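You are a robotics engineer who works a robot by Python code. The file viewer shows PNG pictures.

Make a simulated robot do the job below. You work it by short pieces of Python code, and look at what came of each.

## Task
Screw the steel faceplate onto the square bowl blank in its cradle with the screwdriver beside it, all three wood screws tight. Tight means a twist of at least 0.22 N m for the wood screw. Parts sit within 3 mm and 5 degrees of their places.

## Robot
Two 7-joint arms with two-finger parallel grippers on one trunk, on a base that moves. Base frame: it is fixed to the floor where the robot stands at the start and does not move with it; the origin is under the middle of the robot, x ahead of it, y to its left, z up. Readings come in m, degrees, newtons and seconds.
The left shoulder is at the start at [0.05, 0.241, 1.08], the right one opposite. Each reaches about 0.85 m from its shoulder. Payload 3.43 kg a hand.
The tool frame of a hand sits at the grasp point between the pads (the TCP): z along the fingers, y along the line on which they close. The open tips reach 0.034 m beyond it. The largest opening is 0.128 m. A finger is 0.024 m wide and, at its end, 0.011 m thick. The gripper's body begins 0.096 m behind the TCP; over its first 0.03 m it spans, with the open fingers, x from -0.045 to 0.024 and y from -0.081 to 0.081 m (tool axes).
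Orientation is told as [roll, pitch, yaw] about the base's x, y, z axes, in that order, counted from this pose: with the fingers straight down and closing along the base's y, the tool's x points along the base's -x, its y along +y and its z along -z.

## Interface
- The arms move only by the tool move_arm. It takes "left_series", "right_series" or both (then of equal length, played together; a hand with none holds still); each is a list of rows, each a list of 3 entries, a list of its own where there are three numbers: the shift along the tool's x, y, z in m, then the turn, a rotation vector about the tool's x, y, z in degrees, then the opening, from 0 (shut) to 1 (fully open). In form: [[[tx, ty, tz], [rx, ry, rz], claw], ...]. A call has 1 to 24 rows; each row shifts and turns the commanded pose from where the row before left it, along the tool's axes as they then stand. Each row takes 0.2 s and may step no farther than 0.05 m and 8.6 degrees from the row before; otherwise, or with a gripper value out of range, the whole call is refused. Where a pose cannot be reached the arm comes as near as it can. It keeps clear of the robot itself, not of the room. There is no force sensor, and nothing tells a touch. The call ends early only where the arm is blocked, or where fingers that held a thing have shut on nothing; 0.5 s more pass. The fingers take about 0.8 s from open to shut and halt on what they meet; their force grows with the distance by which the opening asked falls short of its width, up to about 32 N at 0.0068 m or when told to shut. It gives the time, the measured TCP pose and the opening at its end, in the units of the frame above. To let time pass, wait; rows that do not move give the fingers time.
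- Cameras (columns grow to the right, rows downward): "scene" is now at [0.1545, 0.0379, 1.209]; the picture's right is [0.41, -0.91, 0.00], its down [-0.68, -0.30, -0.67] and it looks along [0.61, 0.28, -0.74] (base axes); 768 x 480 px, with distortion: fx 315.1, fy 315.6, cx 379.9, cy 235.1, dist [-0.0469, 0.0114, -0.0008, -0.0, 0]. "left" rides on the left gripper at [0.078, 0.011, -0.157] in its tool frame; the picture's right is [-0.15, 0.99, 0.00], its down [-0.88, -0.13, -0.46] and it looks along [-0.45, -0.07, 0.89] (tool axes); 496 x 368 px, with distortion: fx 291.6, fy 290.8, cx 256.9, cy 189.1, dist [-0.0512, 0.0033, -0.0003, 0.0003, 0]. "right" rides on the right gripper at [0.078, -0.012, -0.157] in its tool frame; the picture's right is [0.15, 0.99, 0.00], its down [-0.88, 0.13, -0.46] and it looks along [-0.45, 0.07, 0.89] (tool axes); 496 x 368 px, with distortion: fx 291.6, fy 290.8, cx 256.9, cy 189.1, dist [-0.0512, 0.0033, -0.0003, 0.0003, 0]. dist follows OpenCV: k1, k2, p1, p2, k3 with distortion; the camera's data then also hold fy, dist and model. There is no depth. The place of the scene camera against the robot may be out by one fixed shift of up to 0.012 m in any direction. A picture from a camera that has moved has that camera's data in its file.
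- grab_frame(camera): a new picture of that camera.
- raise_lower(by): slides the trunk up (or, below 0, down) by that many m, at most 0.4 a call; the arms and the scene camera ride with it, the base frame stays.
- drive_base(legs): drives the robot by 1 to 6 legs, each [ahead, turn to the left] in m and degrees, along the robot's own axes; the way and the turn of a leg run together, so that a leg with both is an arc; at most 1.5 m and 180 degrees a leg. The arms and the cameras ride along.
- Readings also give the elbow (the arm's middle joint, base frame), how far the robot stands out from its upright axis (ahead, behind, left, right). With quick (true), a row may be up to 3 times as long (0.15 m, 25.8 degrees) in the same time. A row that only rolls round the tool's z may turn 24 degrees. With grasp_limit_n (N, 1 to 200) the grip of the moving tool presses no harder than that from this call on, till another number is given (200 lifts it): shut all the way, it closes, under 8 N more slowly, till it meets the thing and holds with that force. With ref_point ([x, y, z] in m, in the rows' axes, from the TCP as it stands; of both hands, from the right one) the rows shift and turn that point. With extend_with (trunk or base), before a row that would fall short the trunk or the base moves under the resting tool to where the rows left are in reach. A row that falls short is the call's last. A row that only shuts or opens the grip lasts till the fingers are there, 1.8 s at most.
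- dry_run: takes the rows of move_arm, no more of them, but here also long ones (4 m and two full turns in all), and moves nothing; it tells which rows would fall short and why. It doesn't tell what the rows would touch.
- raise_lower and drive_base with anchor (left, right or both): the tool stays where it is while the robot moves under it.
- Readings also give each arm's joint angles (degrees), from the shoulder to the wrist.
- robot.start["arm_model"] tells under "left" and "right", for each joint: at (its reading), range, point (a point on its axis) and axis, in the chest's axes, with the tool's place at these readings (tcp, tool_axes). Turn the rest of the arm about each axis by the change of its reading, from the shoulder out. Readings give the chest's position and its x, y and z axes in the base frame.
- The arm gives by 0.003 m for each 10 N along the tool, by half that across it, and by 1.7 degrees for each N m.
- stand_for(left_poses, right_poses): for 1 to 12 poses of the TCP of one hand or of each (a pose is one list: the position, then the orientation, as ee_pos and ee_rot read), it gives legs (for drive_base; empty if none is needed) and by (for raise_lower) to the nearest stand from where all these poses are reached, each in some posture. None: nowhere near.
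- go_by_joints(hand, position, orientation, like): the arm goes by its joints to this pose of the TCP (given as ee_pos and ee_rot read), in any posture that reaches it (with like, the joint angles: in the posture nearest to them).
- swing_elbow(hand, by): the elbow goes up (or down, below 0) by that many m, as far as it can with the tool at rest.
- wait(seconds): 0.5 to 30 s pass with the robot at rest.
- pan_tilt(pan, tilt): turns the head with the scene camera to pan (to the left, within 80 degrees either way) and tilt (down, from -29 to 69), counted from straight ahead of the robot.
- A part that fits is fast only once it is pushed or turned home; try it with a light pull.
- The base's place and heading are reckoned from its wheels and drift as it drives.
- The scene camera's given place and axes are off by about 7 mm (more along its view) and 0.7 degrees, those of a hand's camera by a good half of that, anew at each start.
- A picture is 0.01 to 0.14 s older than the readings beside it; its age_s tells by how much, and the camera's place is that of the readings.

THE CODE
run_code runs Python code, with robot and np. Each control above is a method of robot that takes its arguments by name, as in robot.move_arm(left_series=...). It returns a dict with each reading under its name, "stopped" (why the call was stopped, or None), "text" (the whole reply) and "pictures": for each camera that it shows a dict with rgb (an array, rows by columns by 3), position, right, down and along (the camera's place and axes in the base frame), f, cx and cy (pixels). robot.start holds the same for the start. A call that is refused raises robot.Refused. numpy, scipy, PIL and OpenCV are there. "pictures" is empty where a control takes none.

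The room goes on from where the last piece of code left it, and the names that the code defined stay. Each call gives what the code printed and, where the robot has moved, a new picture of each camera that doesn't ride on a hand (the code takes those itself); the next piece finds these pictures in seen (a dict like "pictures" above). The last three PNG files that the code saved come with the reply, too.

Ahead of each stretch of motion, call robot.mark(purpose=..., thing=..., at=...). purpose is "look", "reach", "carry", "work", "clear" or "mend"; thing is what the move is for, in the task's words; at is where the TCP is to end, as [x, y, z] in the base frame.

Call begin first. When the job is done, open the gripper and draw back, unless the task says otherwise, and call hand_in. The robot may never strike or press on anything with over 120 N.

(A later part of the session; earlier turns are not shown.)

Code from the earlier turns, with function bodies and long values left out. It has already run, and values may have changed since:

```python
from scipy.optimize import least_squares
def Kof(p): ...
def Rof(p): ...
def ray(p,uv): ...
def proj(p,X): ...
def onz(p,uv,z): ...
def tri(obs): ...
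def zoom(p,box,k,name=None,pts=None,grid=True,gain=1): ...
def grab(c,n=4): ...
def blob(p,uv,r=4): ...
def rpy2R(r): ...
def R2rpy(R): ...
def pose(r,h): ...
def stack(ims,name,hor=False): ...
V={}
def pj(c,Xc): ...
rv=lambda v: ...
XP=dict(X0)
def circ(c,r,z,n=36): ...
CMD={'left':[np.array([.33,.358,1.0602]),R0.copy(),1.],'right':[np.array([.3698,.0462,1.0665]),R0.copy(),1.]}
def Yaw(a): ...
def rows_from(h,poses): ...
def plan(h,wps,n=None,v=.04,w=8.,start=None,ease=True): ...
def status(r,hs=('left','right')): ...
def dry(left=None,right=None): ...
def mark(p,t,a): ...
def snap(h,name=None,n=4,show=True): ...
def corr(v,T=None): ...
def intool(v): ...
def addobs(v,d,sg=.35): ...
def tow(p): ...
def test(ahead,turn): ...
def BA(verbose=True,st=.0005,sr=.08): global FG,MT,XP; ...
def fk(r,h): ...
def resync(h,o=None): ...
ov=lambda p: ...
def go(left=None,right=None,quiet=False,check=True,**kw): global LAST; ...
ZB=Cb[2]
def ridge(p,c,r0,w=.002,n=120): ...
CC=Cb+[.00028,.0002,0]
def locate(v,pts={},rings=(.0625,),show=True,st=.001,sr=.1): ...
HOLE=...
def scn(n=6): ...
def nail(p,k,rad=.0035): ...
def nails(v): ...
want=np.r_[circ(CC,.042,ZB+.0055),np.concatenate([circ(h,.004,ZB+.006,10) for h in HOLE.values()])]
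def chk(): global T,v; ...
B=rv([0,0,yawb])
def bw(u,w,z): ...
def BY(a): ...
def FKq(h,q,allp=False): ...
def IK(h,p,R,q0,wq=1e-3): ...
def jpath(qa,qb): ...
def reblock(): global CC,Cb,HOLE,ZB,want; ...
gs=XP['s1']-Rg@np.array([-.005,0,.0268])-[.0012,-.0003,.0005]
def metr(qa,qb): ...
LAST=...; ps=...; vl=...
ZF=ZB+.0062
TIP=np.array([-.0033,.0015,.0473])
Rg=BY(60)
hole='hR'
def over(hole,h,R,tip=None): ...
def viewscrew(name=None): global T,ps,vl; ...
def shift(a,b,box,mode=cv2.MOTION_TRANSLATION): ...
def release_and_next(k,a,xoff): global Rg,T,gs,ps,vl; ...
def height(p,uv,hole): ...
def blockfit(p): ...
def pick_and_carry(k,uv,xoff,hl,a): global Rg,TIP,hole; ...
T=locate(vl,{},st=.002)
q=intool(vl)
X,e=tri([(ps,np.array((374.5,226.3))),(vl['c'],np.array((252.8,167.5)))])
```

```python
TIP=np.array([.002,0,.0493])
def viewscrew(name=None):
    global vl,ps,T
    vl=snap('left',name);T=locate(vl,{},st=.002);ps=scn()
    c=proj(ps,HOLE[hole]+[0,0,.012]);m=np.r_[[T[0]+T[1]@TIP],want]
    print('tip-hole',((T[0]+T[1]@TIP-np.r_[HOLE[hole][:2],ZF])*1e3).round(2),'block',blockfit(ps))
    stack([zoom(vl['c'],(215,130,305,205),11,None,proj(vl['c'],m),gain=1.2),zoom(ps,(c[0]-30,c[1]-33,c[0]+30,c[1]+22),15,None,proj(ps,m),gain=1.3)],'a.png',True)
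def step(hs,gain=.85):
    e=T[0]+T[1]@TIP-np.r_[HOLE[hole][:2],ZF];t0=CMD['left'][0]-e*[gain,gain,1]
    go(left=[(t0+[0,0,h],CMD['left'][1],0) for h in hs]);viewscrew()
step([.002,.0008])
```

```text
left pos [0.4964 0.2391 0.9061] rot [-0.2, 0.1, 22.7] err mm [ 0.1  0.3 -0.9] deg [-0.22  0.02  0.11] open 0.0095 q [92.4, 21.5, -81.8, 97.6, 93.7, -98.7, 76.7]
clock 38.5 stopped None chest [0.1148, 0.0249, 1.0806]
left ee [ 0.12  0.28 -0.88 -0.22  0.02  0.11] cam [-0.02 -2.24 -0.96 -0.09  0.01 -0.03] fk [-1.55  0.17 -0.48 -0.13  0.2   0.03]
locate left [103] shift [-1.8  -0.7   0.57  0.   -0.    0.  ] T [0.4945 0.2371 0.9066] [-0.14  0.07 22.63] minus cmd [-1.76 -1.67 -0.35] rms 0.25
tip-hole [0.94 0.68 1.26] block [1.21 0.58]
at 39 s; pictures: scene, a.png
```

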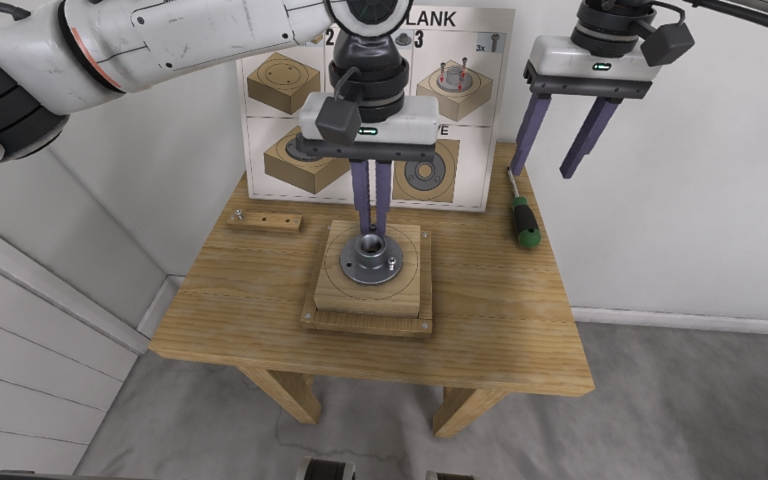

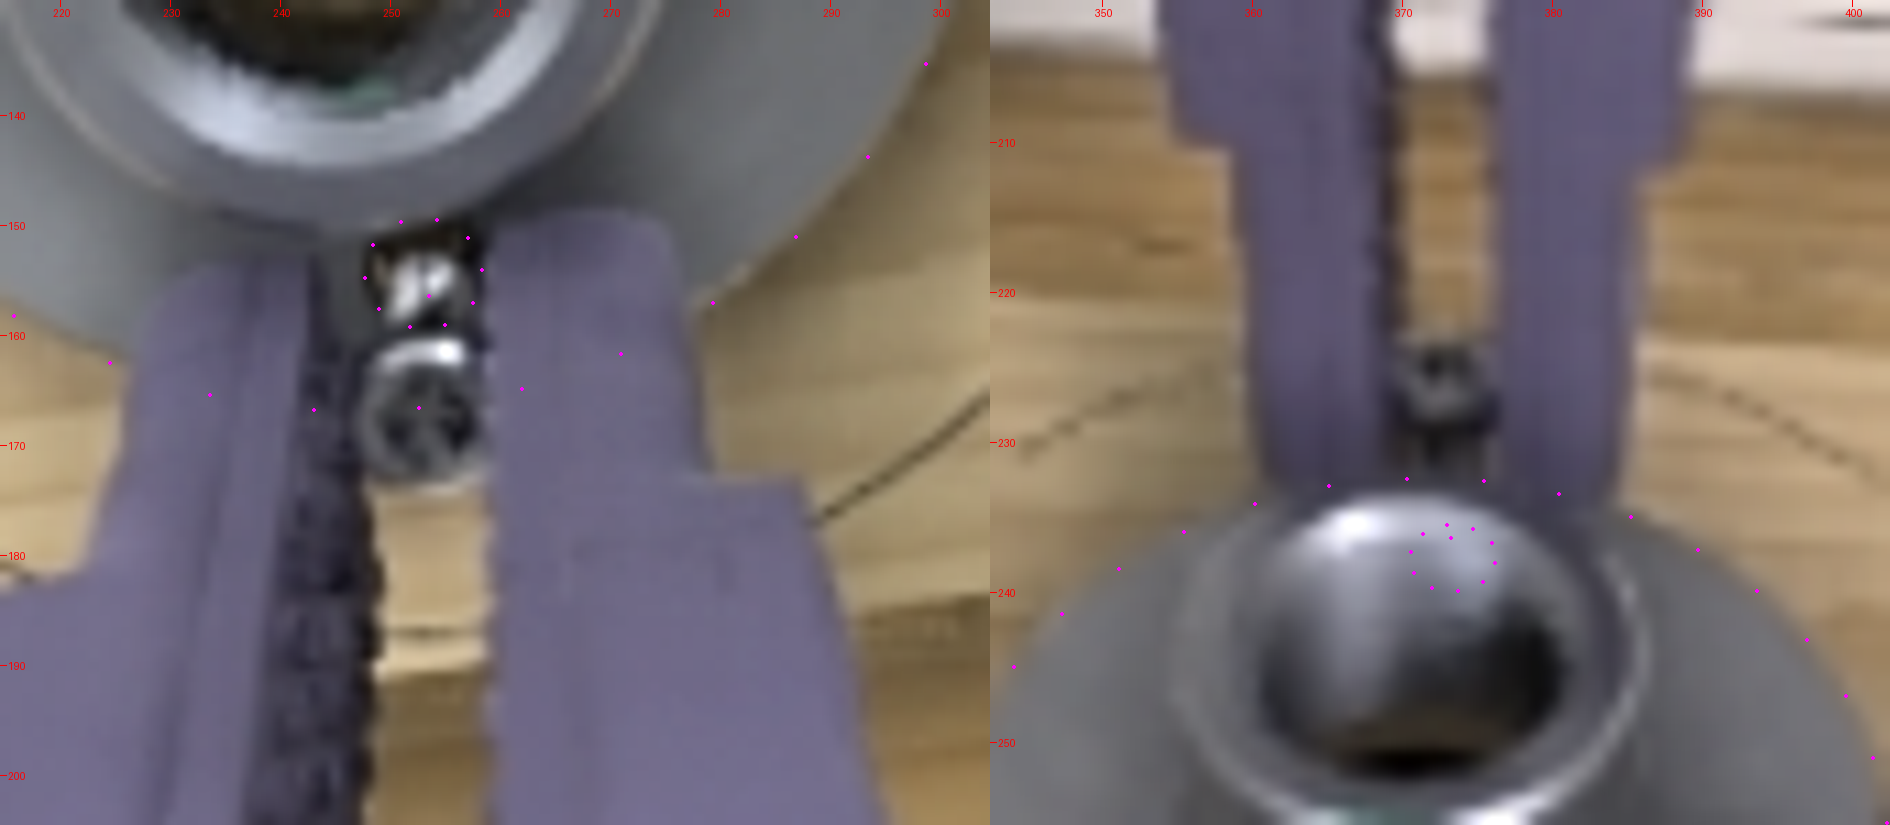

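```python
step([.001,-.002,-.005],gain=.95)
```

```text
left pos [0.4956 0.2372 0.8996] rot [-0.1, 0.0, 22.6] err mm [ 0.2 -1.  -1.1] deg [-0.09 -0.04  0.01] open 0.0095 q [91.9, 21.5, -82.1, 98.1, 93.1, -98.2, 77.0]
clock 39.5 stopped None chest [0.1149, 0.025, 1.0806]
left ee [ 0.21 -0.98 -1.11 -0.09 -0.04  0.01] cam [-0.85 -0.41 -0.7  -0.08  0.02  0.01] fk [-1.33 -0.63  0.62 -0.11  0.05 -0.06]
locate left [102] shift [-1.35 -1.09  1.73  0.    0.01  0.  ] T [0.4937 0.2364 0.9015] [-0.08  0.03 22.6 ] minus cmd [-1.67 -1.78  0.82] rms 0.24
tip-hole [ 0.14 -0.01 -3.84] block [1.19 0.58]
at 39 s; pictures: scene, a.png
```

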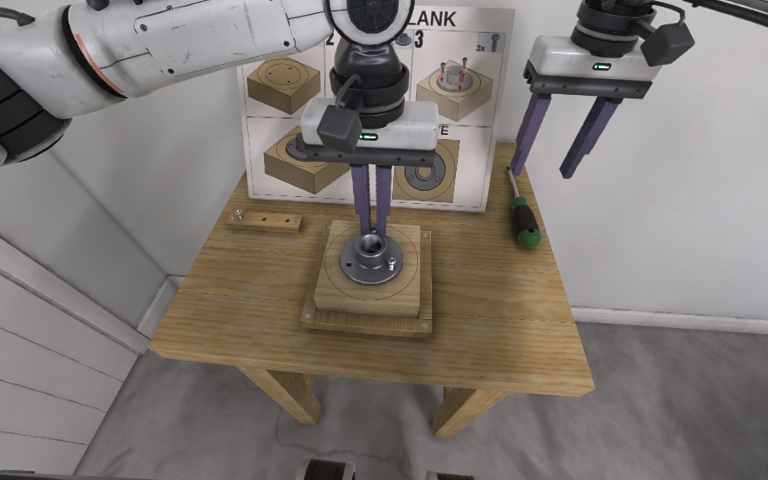

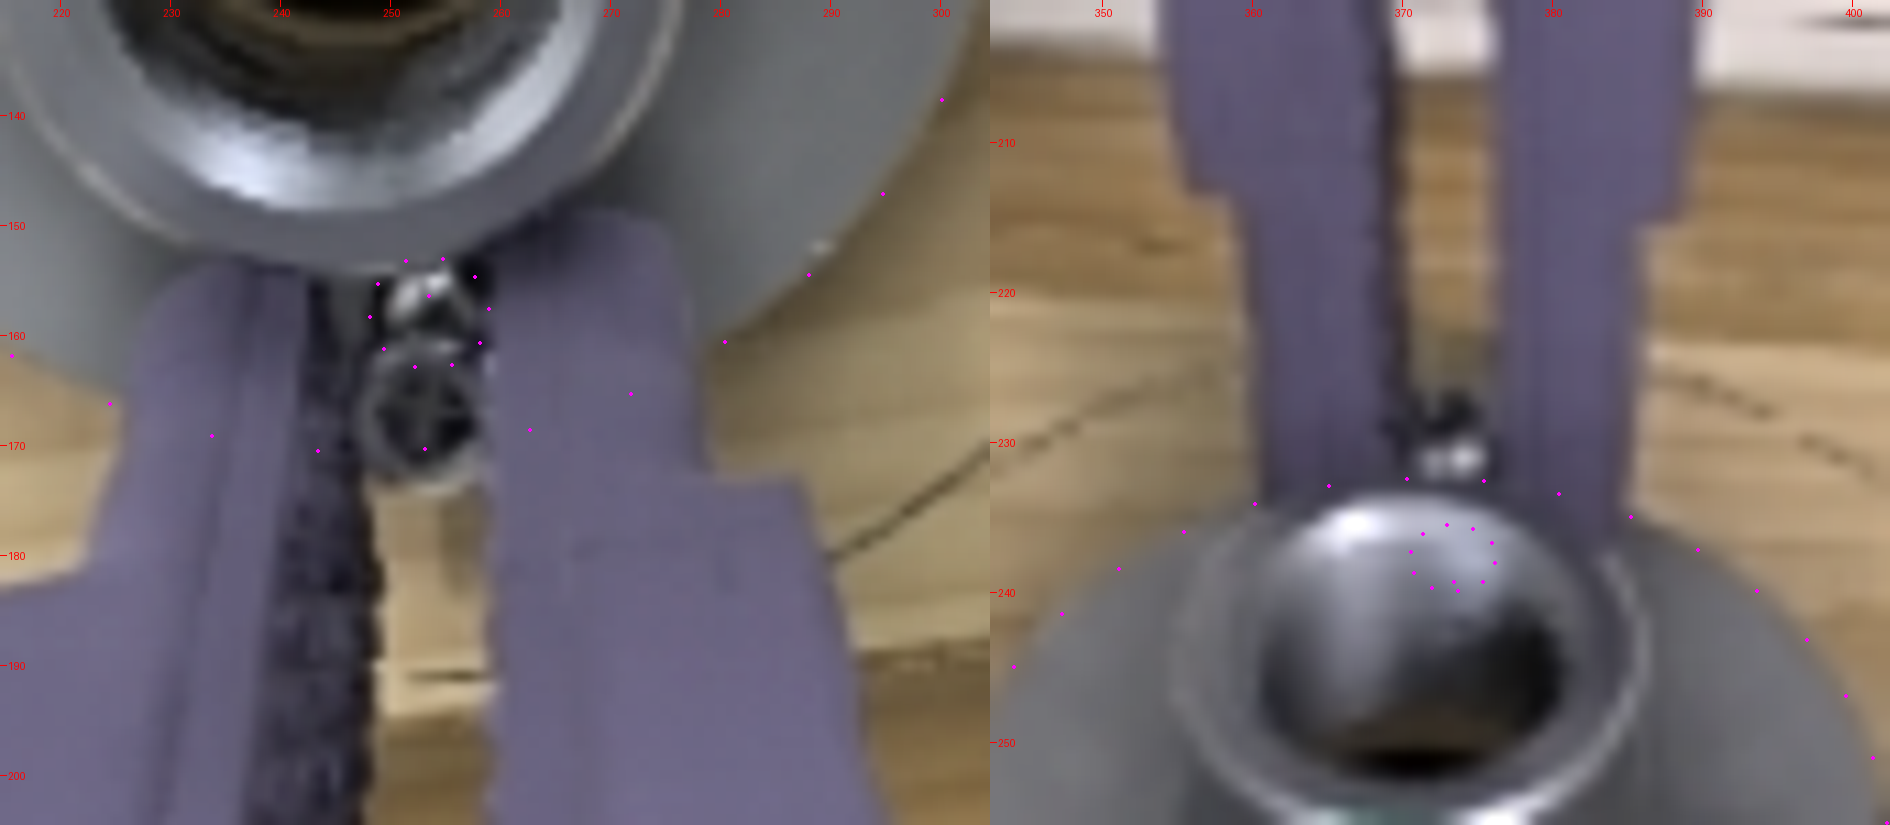

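```python
step([-.0068],gain=.9)
```

```text
left pos [0.4952 0.2356 0.8991] rot [-0.3, 0.0, 22.6] err mm [-0.1 -2.6  1.4] deg [-0.28 -0.12  0.01] open 0.0095 q [91.7, 21.7, -82.1, 98.2, 93.0, -98.1, 76.9]
clock 40.0 stopped None chest [0.1146, 0.0247, 1.0808]
left ee [-0.06 -2.59  1.35 -0.28 -0.12  0.01] cam [-0.66 -1.13  2.36 -0.3  -0.11 -0.07] fk [-1.65 -0.06  2.67 -0.18  0.07 -0.05]
locate left [102] shift [-1.59  0.07  0.93  0.01  0.02 -0.  ] T [0.4933 0.2364 0.9005] [-0.29  0.02 22.56] minus cmd [-1.95 -1.79  2.79] rms 0.23
tip-hole [-0.18 -0.17 -4.83] block [1.17 0.89]
at 40 s; pictures: scene, a.png
```

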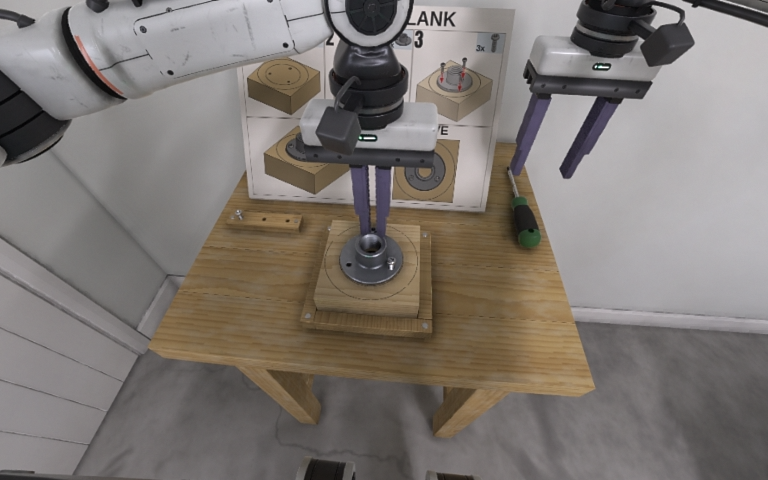

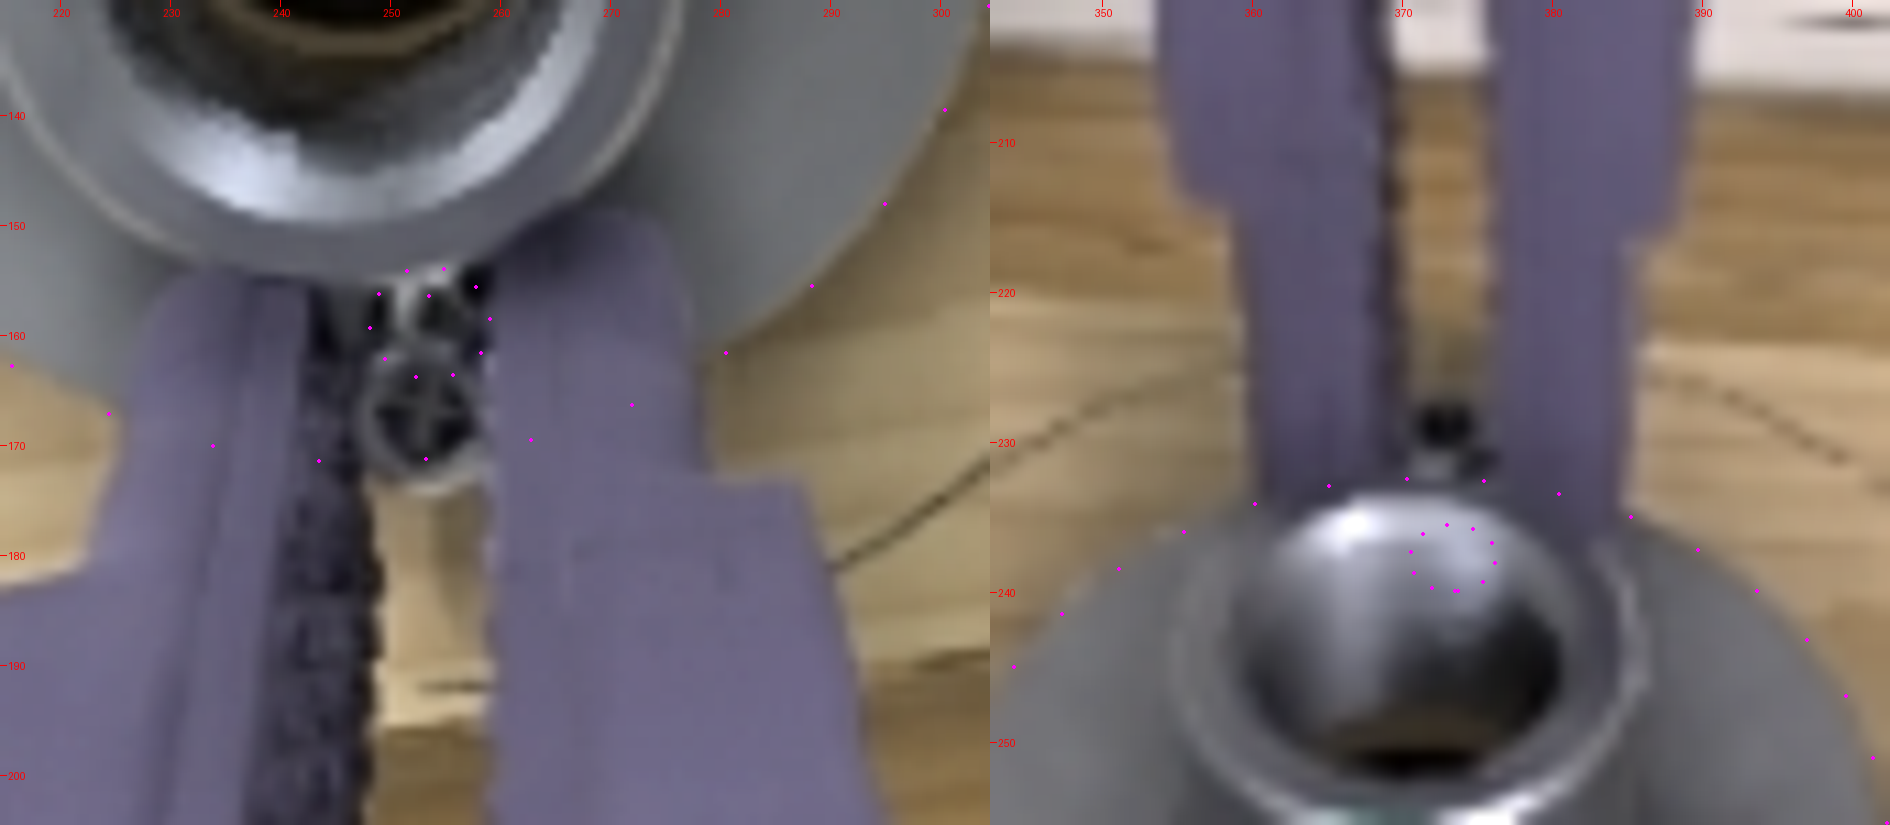

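```python
release_and_next('s3',-25,-.0045)
```

```text
left pos [0.4524 0.4711 0.8718] rot [0.0, -0.2, -2.2] err mm [ 0.7  1.6 -2.4] deg [-0.01 -0.2   0.21] open 0.0243 q [86.0, 52.8, -80.1, 96.8, 88.3, -96.9, 18.9]
clock 43.6 stopped None chest [0.1164, 0.0236, 1.084]
left ee [ 0.71  1.58 -2.39 -0.01 -0.2   0.21] cam [ 0.5   2.86 -1.66  0.03 -0.13  0.13] fk [ 1.55  1.83 -1.15  0.06 -0.07  0.11]
at 44 s; pictures: scene, a.png
```

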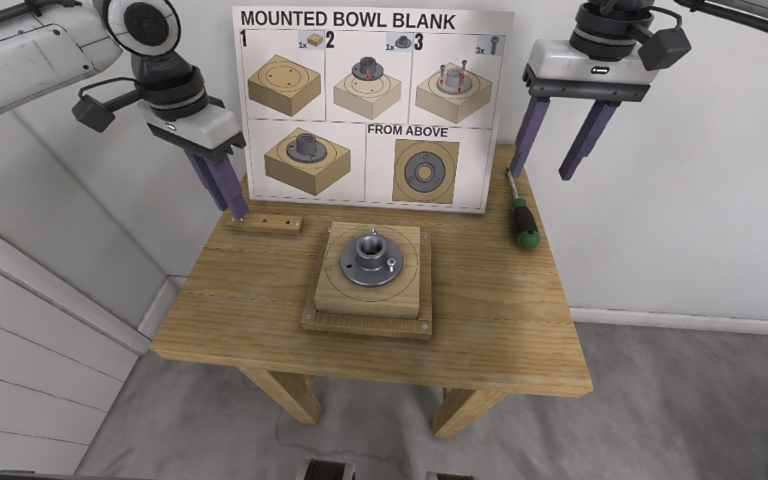

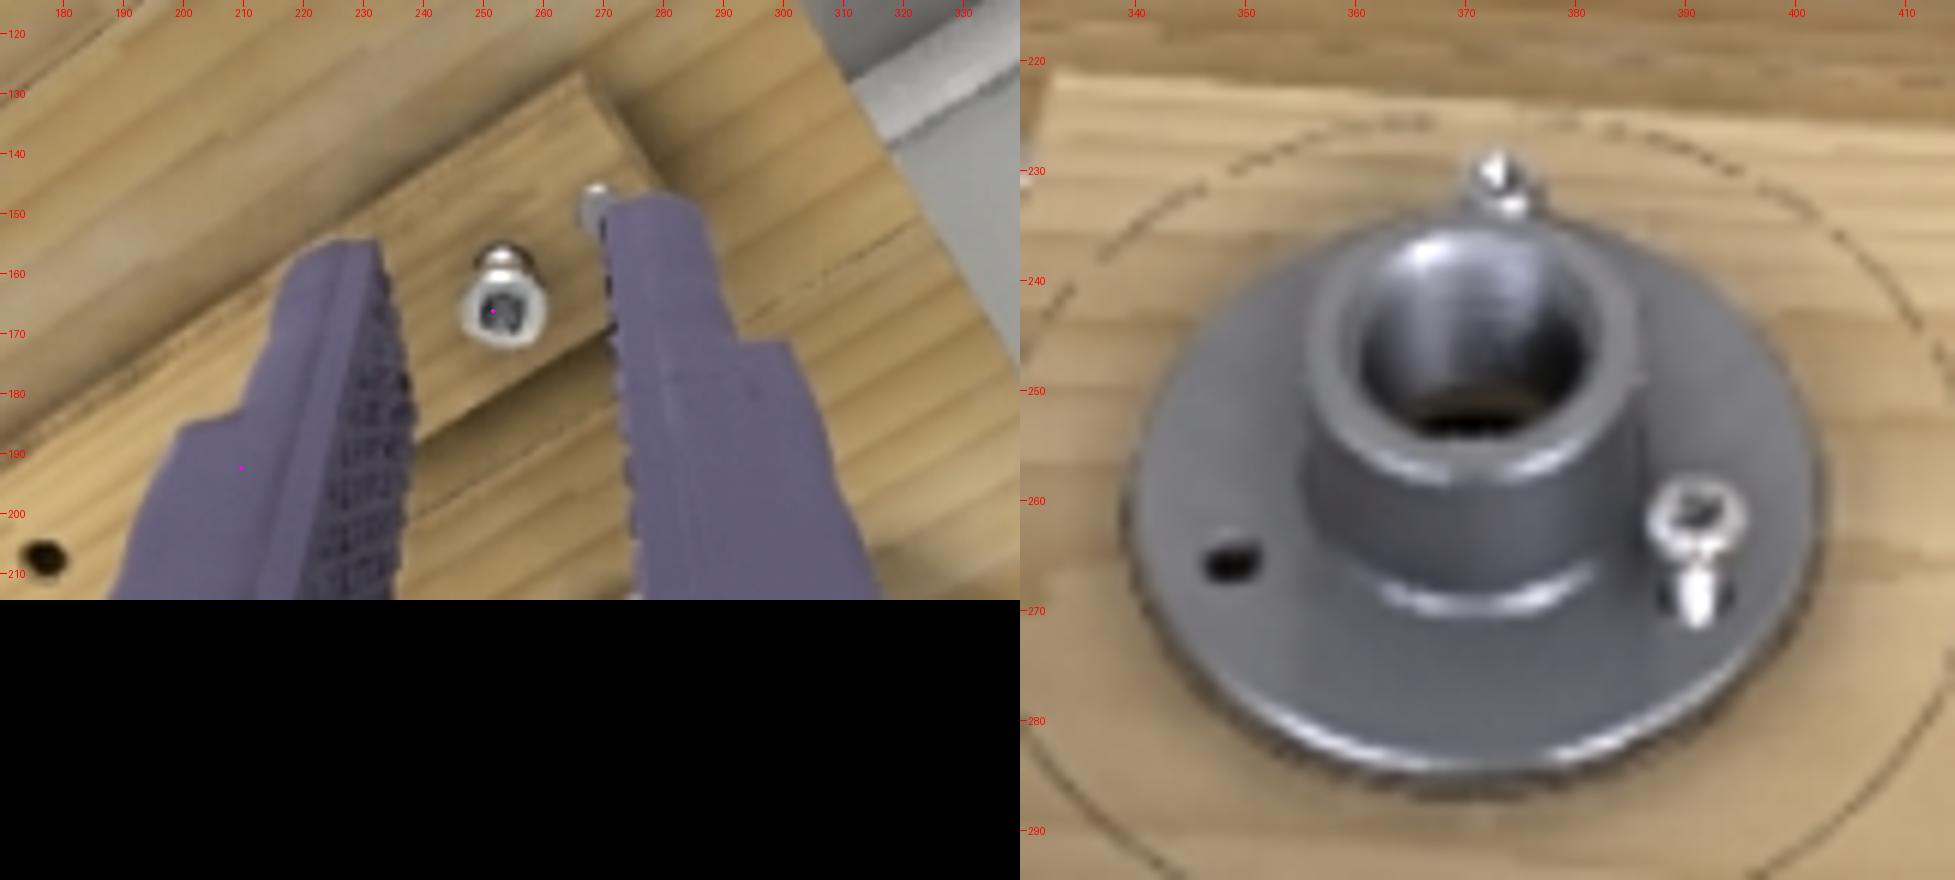

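```python
def pick_and_carry(k,uv,xoff,hl,a):
    global Rg,hole,TIP
    X=onz(vl['c'],uv,XP[k][2]);off=(vl['t']-CMD['left'][0])*.4
    g=X-Rg@np.array([xoff,0,.0268])-off;print((g-gs)*1e3)
    mark('reach','wood screw',g)
    go(left=plan('left',[(g,Rg,.17)],n=2)+[(g,Rg,0)])
    assert .007<LAST['left_opening']<.012
    v=snap('left');hz=v['t'][2]-XP[k][2];print('head z',hz)
    hole=hl;TIP=np.array([xoff,.0,hz+.0223]);R2=BY(a);e=over(hole,.004,R2)+[.0015,.0015,0]
    mark('carry','wood screw',over(hole,-.005,R2))
    go(left=plan('left',[(g+[0,0,.02],Rg,0),(g+bw(-.01,-.02,.06),None,0),(e+bw(0,.03,.035),R2,0),(e+[0,0,.018],R2,0),(e,R2,0)],v=.035))
    Rg=R2;viewscrew()
pick_and_carry('s3',(253.4,166.2),-.0045,'hL',-60)
```

```text
[-0.0652  0.3768  0.8093]
left pos [0.4519 0.4719 0.8538] rot [0.1, -0.2, -2.2] err mm [ 0.3  2.  -1.2] deg [ 0.09 -0.2   0.21] open 0.0095 q [84.0, 53.0, -80.6, 97.0, 86.9, -94.9, 18.8]
clock 44.9 stopped None chest [0.1164, 0.0237, 1.084]
left ee [ 0.28  2.01 -1.2   0.09 -0.2   0.21] cam [-0.61  2.45  0.46 -0.05 -0.13  0.12] fk [ 1.52  1.74  0.22  0.03 -0.11  0.13]
head z 0.027242855521201426
left pos [0.4328 0.2476 0.9099] rot [0.1, -0.2, -37.4] err mm [-1.9  0.7  0.3] deg [-0.04 -0.22  0.01] open 0.0095 q [94.4, 30.0, -82.4, 113.1, 97.4, -97.3, 23.9]
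clock 47.3 stopped None chest [0.1169, 0.0241, 1.0805]
left ee [-1.89  0.65  0.29 -0.04 -0.22  0.01] cam [-0.61  1.92  1.66 -0.19 -0.12 -0.1 ] fk [ 0.03  0.54  0.54 -0.16 -0.09 -0.05]
locate left [87] shift [-1.45 -0.83  0.52  0.02  0.12 -0.  ] T [0.432  0.2474 0.9111] [ -0.04  -0.1  -37.46] minus cmd [-2.7   0.46  1.49] rms 0.4
tip-hole [-1.16  1.87  5.5 ] block [0.89 0.43]
at 47 s; pictures: scene, a.png
```

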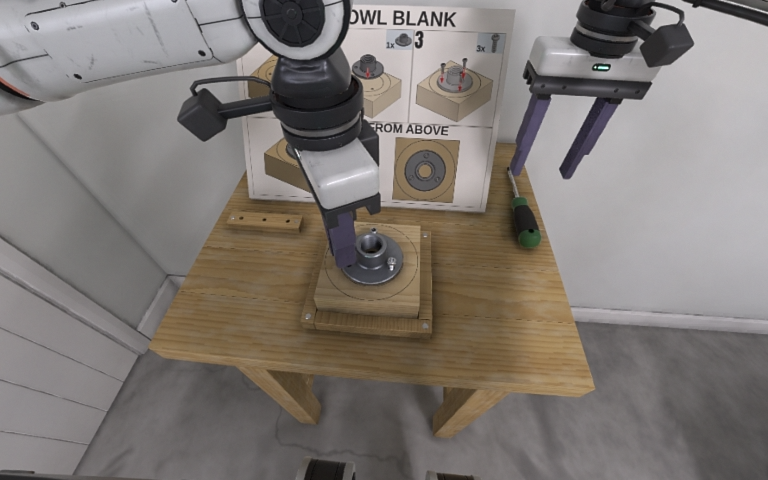

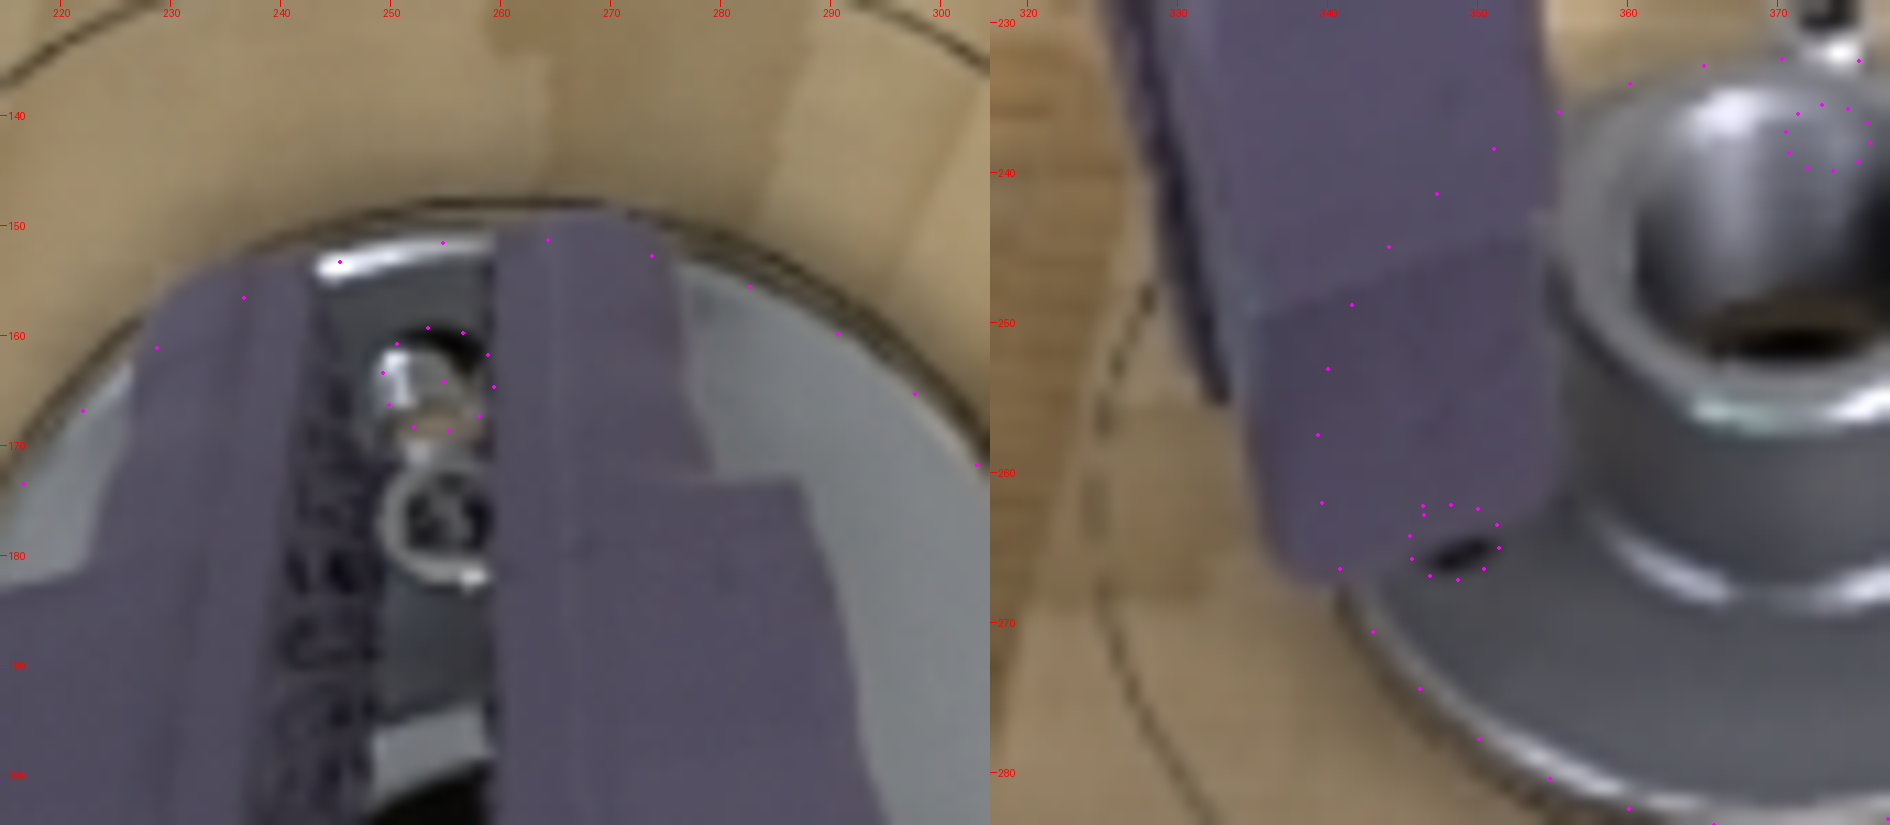

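```python
q=intool(vl);print(onz(q,(255.5,177),.0272));TIP=onz(q,(252.7,164.6),.0495);print(TIP)
step([.003,.001],gain=.8)
```

```text
[-0.005   0.0005  0.0272]
[-0.0045 -0.0017  0.0495]
left pos [0.437  0.2481 0.9047] rot [0.0, -0.1, -37.4] err mm [ 0.6  1.6 -0.4] deg [-0.06 -0.08  0.01] open 0.0095 q [93.9, 29.9, -82.8, 112.7, 96.7, -97.0, 23.4]
clock 48.0 stopped None chest [0.1169, 0.0241, 1.0805]
left ee [ 0.57  1.58 -0.37 -0.06 -0.08  0.01] cam [ 0.68  2.32  1.04 -0.13 -0.02 -0.08] fk [ 0.68  1.84  0.32 -0.1  -0.04 -0.14]
locate left [88] shift [-2.26 -0.57  1.06 -0.05  0.03 -0.  ] T [0.4348 0.2479 0.9065] [ -0.11  -0.1  -37.45] minus cmd [-1.64  1.38  1.39] rms 0.37
tip-hole [0.6  0.98 0.9 ] block [0.8  0.56]
at 48 s; pictures: scene, a.png
```

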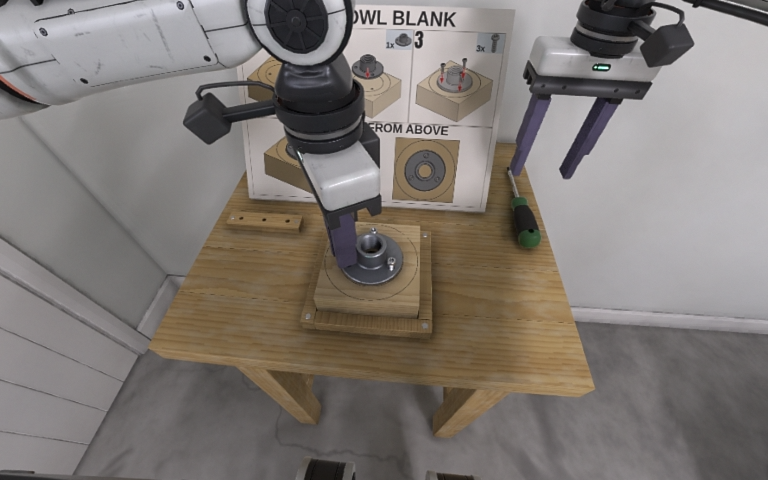

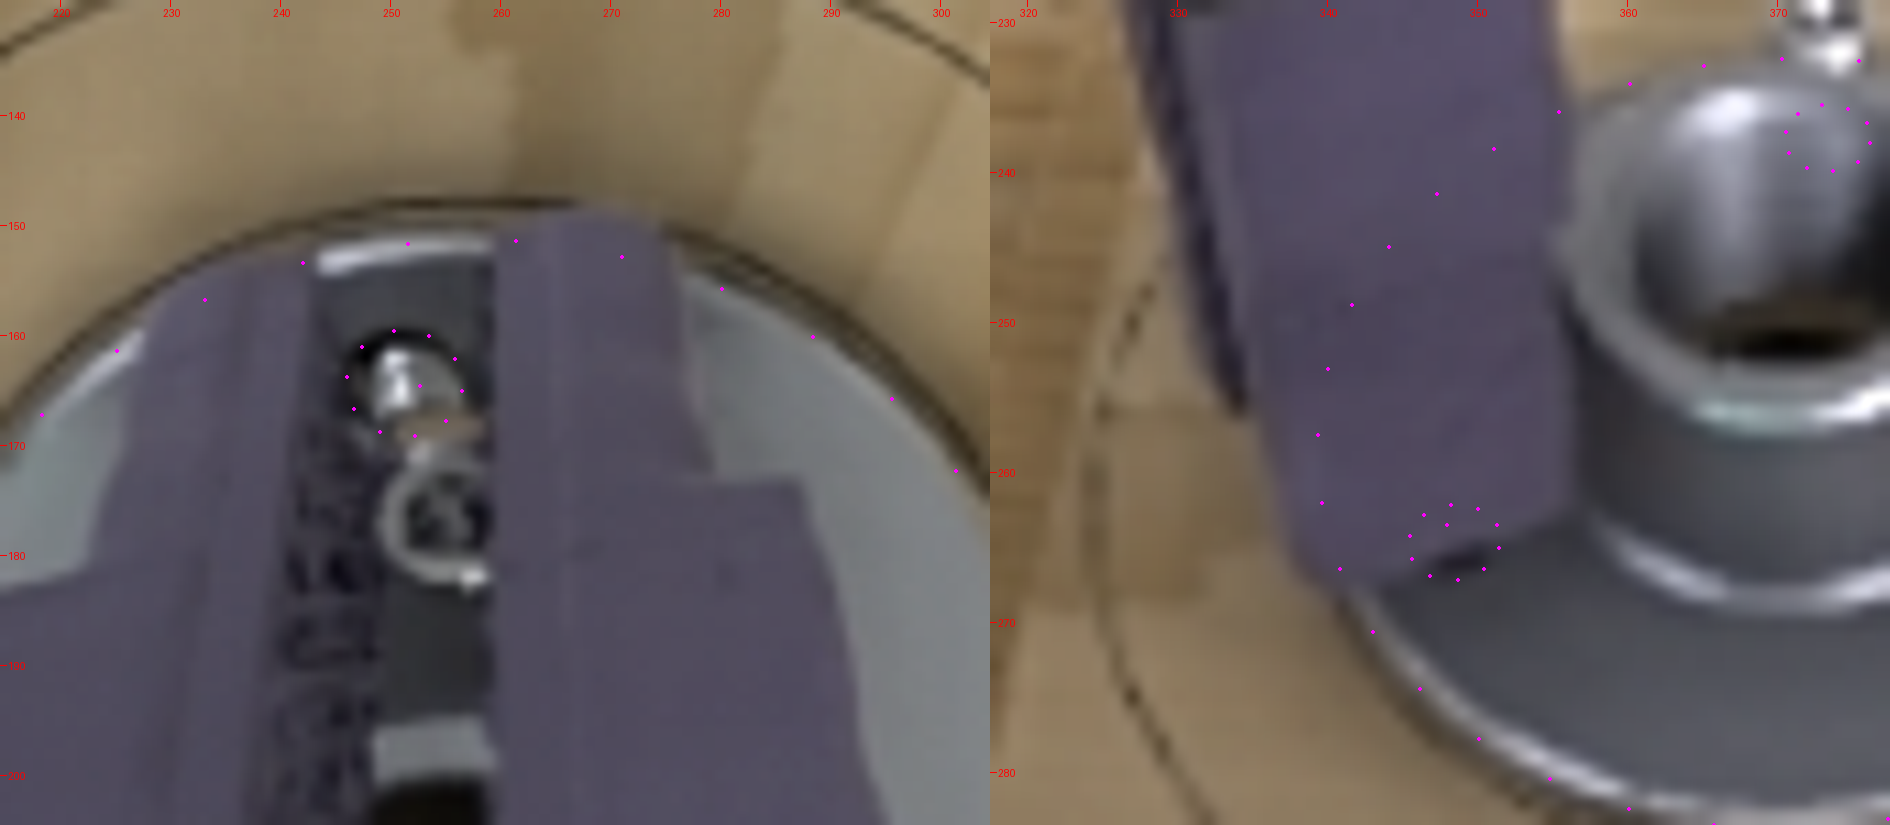

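```python
e=T[0]+T[1]@TIP-np.r_[HOLE[hole][:2],ZF];t0=CMD['left'][0]-e*[.8,.8,1];tp=t0+Rg@TIP
R2=Rg@rv([-4.5,0,0]);print(R2@np.array([.0005,-.0022,.0223]))
r=go(left=[(tp+[0,0,h]-R2@TIP,R2,0) for h in(.001,.0,-.0025)]);viewscrew()
```

```text
[-0.0007 -0.     -0.0224]
left pos [0.4337 0.2428 0.9037] rot [4.3, 0.3, -37.5] err mm [0.1 0.2 2.1] deg [ 0.02  0.36 -0.09] open 0.0095 q [94.9, 28.1, -84.2, 115.2, 93.6, -97.6, 27.4]
clock 48.9 stopped None chest [0.1169, 0.024, 1.0805]
left ee [ 0.11  0.15  2.06  0.02  0.36 -0.09] cam [ 0.72  2.49  0.92 -0.    0.31 -0.21] fk [ 2.01  1.61  0.88 -0.05  0.22  0.06]
locate left [89] shift [-1.26 -0.29  0.29 -0.06  0.02 -0.  ] T [0.4327 0.2437 0.9034] [  4.25   0.25 -37.56] minus cmd [-0.84  1.03  1.77] rms 0.34
tip-hole [ 0.6  -0.08 -2.16] block [0.89 0.63]
at 49 s; pictures: scene, a.png
```

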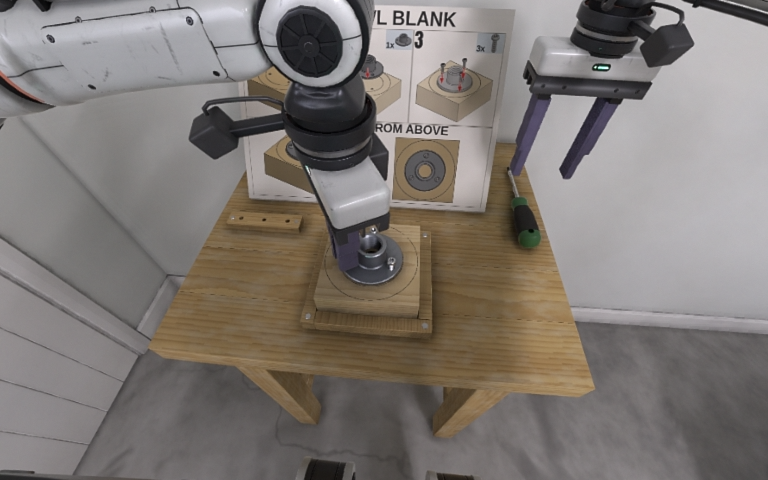

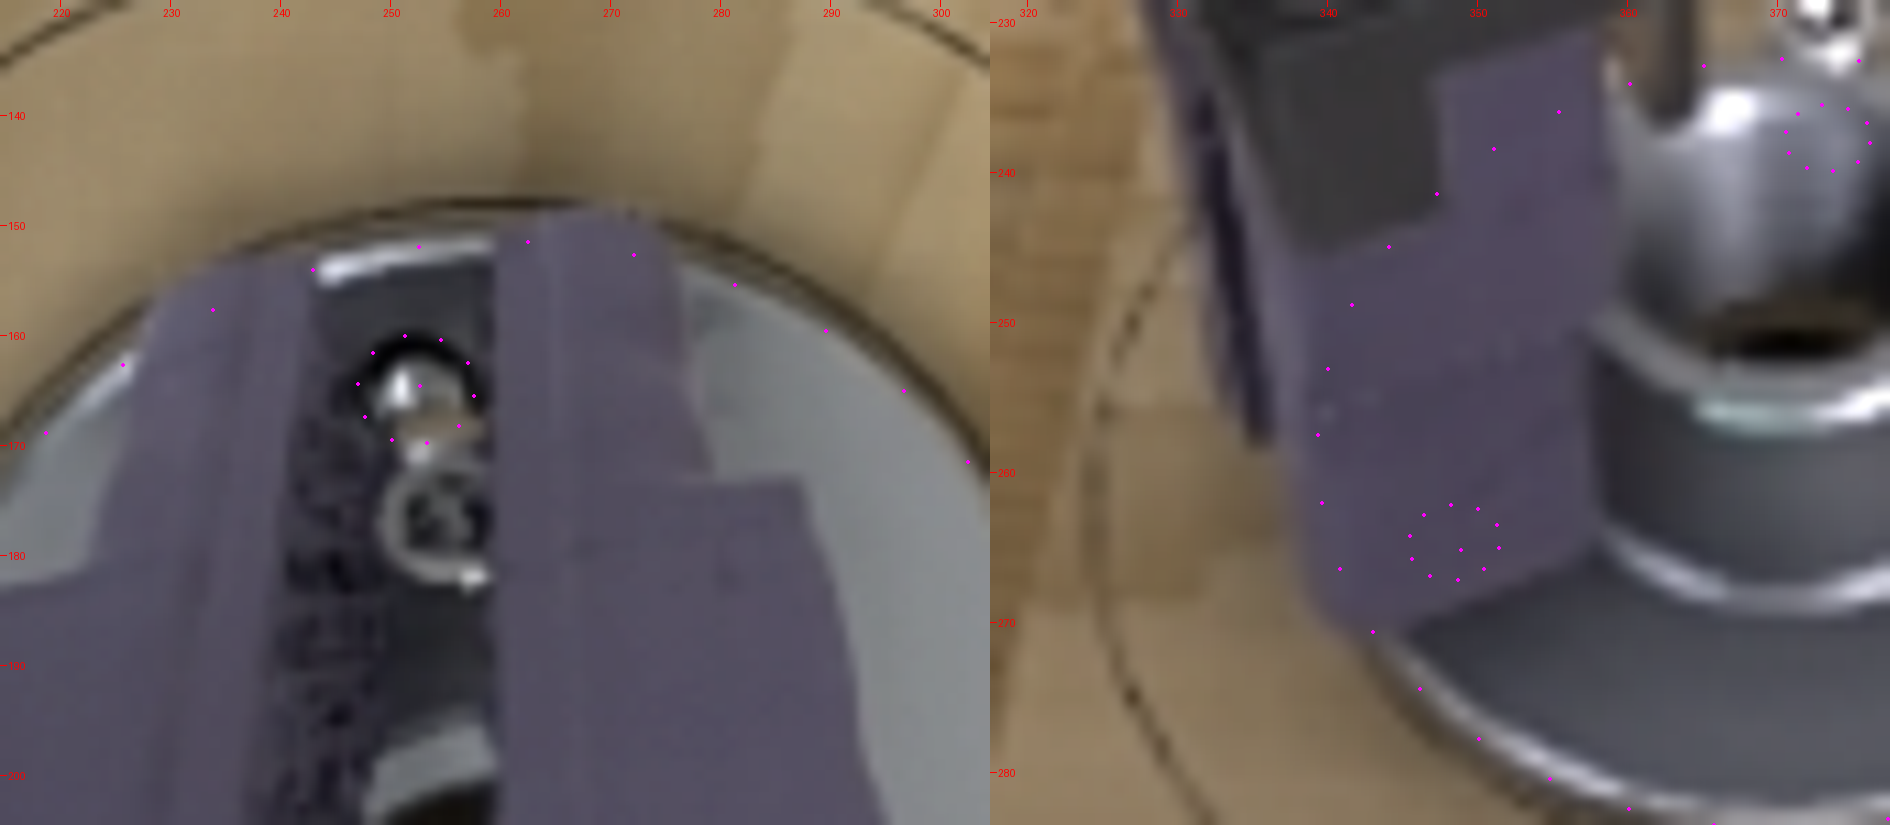

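```python
step([-.0045,-.007],gain=.7)
vr=snap('right');pr_=vr['c'];s7=V['right7']['c']
stack([zoom(pr_,(215,40,300,245),6,None,gain=1.5),zoom(ps,(490,158,550,255),12,gain=1.4)],'r.png',True)
```

```text
left pos [0.4338 0.2439 0.899 ] rot [4.2, 0.3, -37.5] err mm [0.6 1.2 2.2] deg [-0.06  0.42 -0.09] open 0.0096 q [94.6, 28.1, -84.4, 115.4, 93.3, -97.4, 27.3]
clock 49.6 stopped None chest [0.1166, 0.0239, 1.0805]
left ee [ 0.63  1.19  2.2  -0.06  0.42 -0.09] cam [-0.85  1.26  3.46 -0.05  0.44 -0.14] fk [ 1.46  0.95  3.06 -0.05  0.28 -0.21]
locate left [88] shift [-1.11 -0.59  0.8   0.02  0.02 -0.  ] T [0.4319 0.2433 0.9004] [  4.2    0.33 -37.53] minus cmd [-1.22  0.64  3.63] rms 0.36
tip-hole [-0.28 -0.4  -5.15] block [1.05 0.63]
right ee [ 1.67 -1.62 -0.4   0.09  0.04 -0.09] cam [ 1.41  1.25 -1.6   0.04  0.02 -0.02] fk [ 2.6  -0.27 -0.7   0.09  0.01 -0.01]
at 50 s; pictures: scene, a.png, r.png
```

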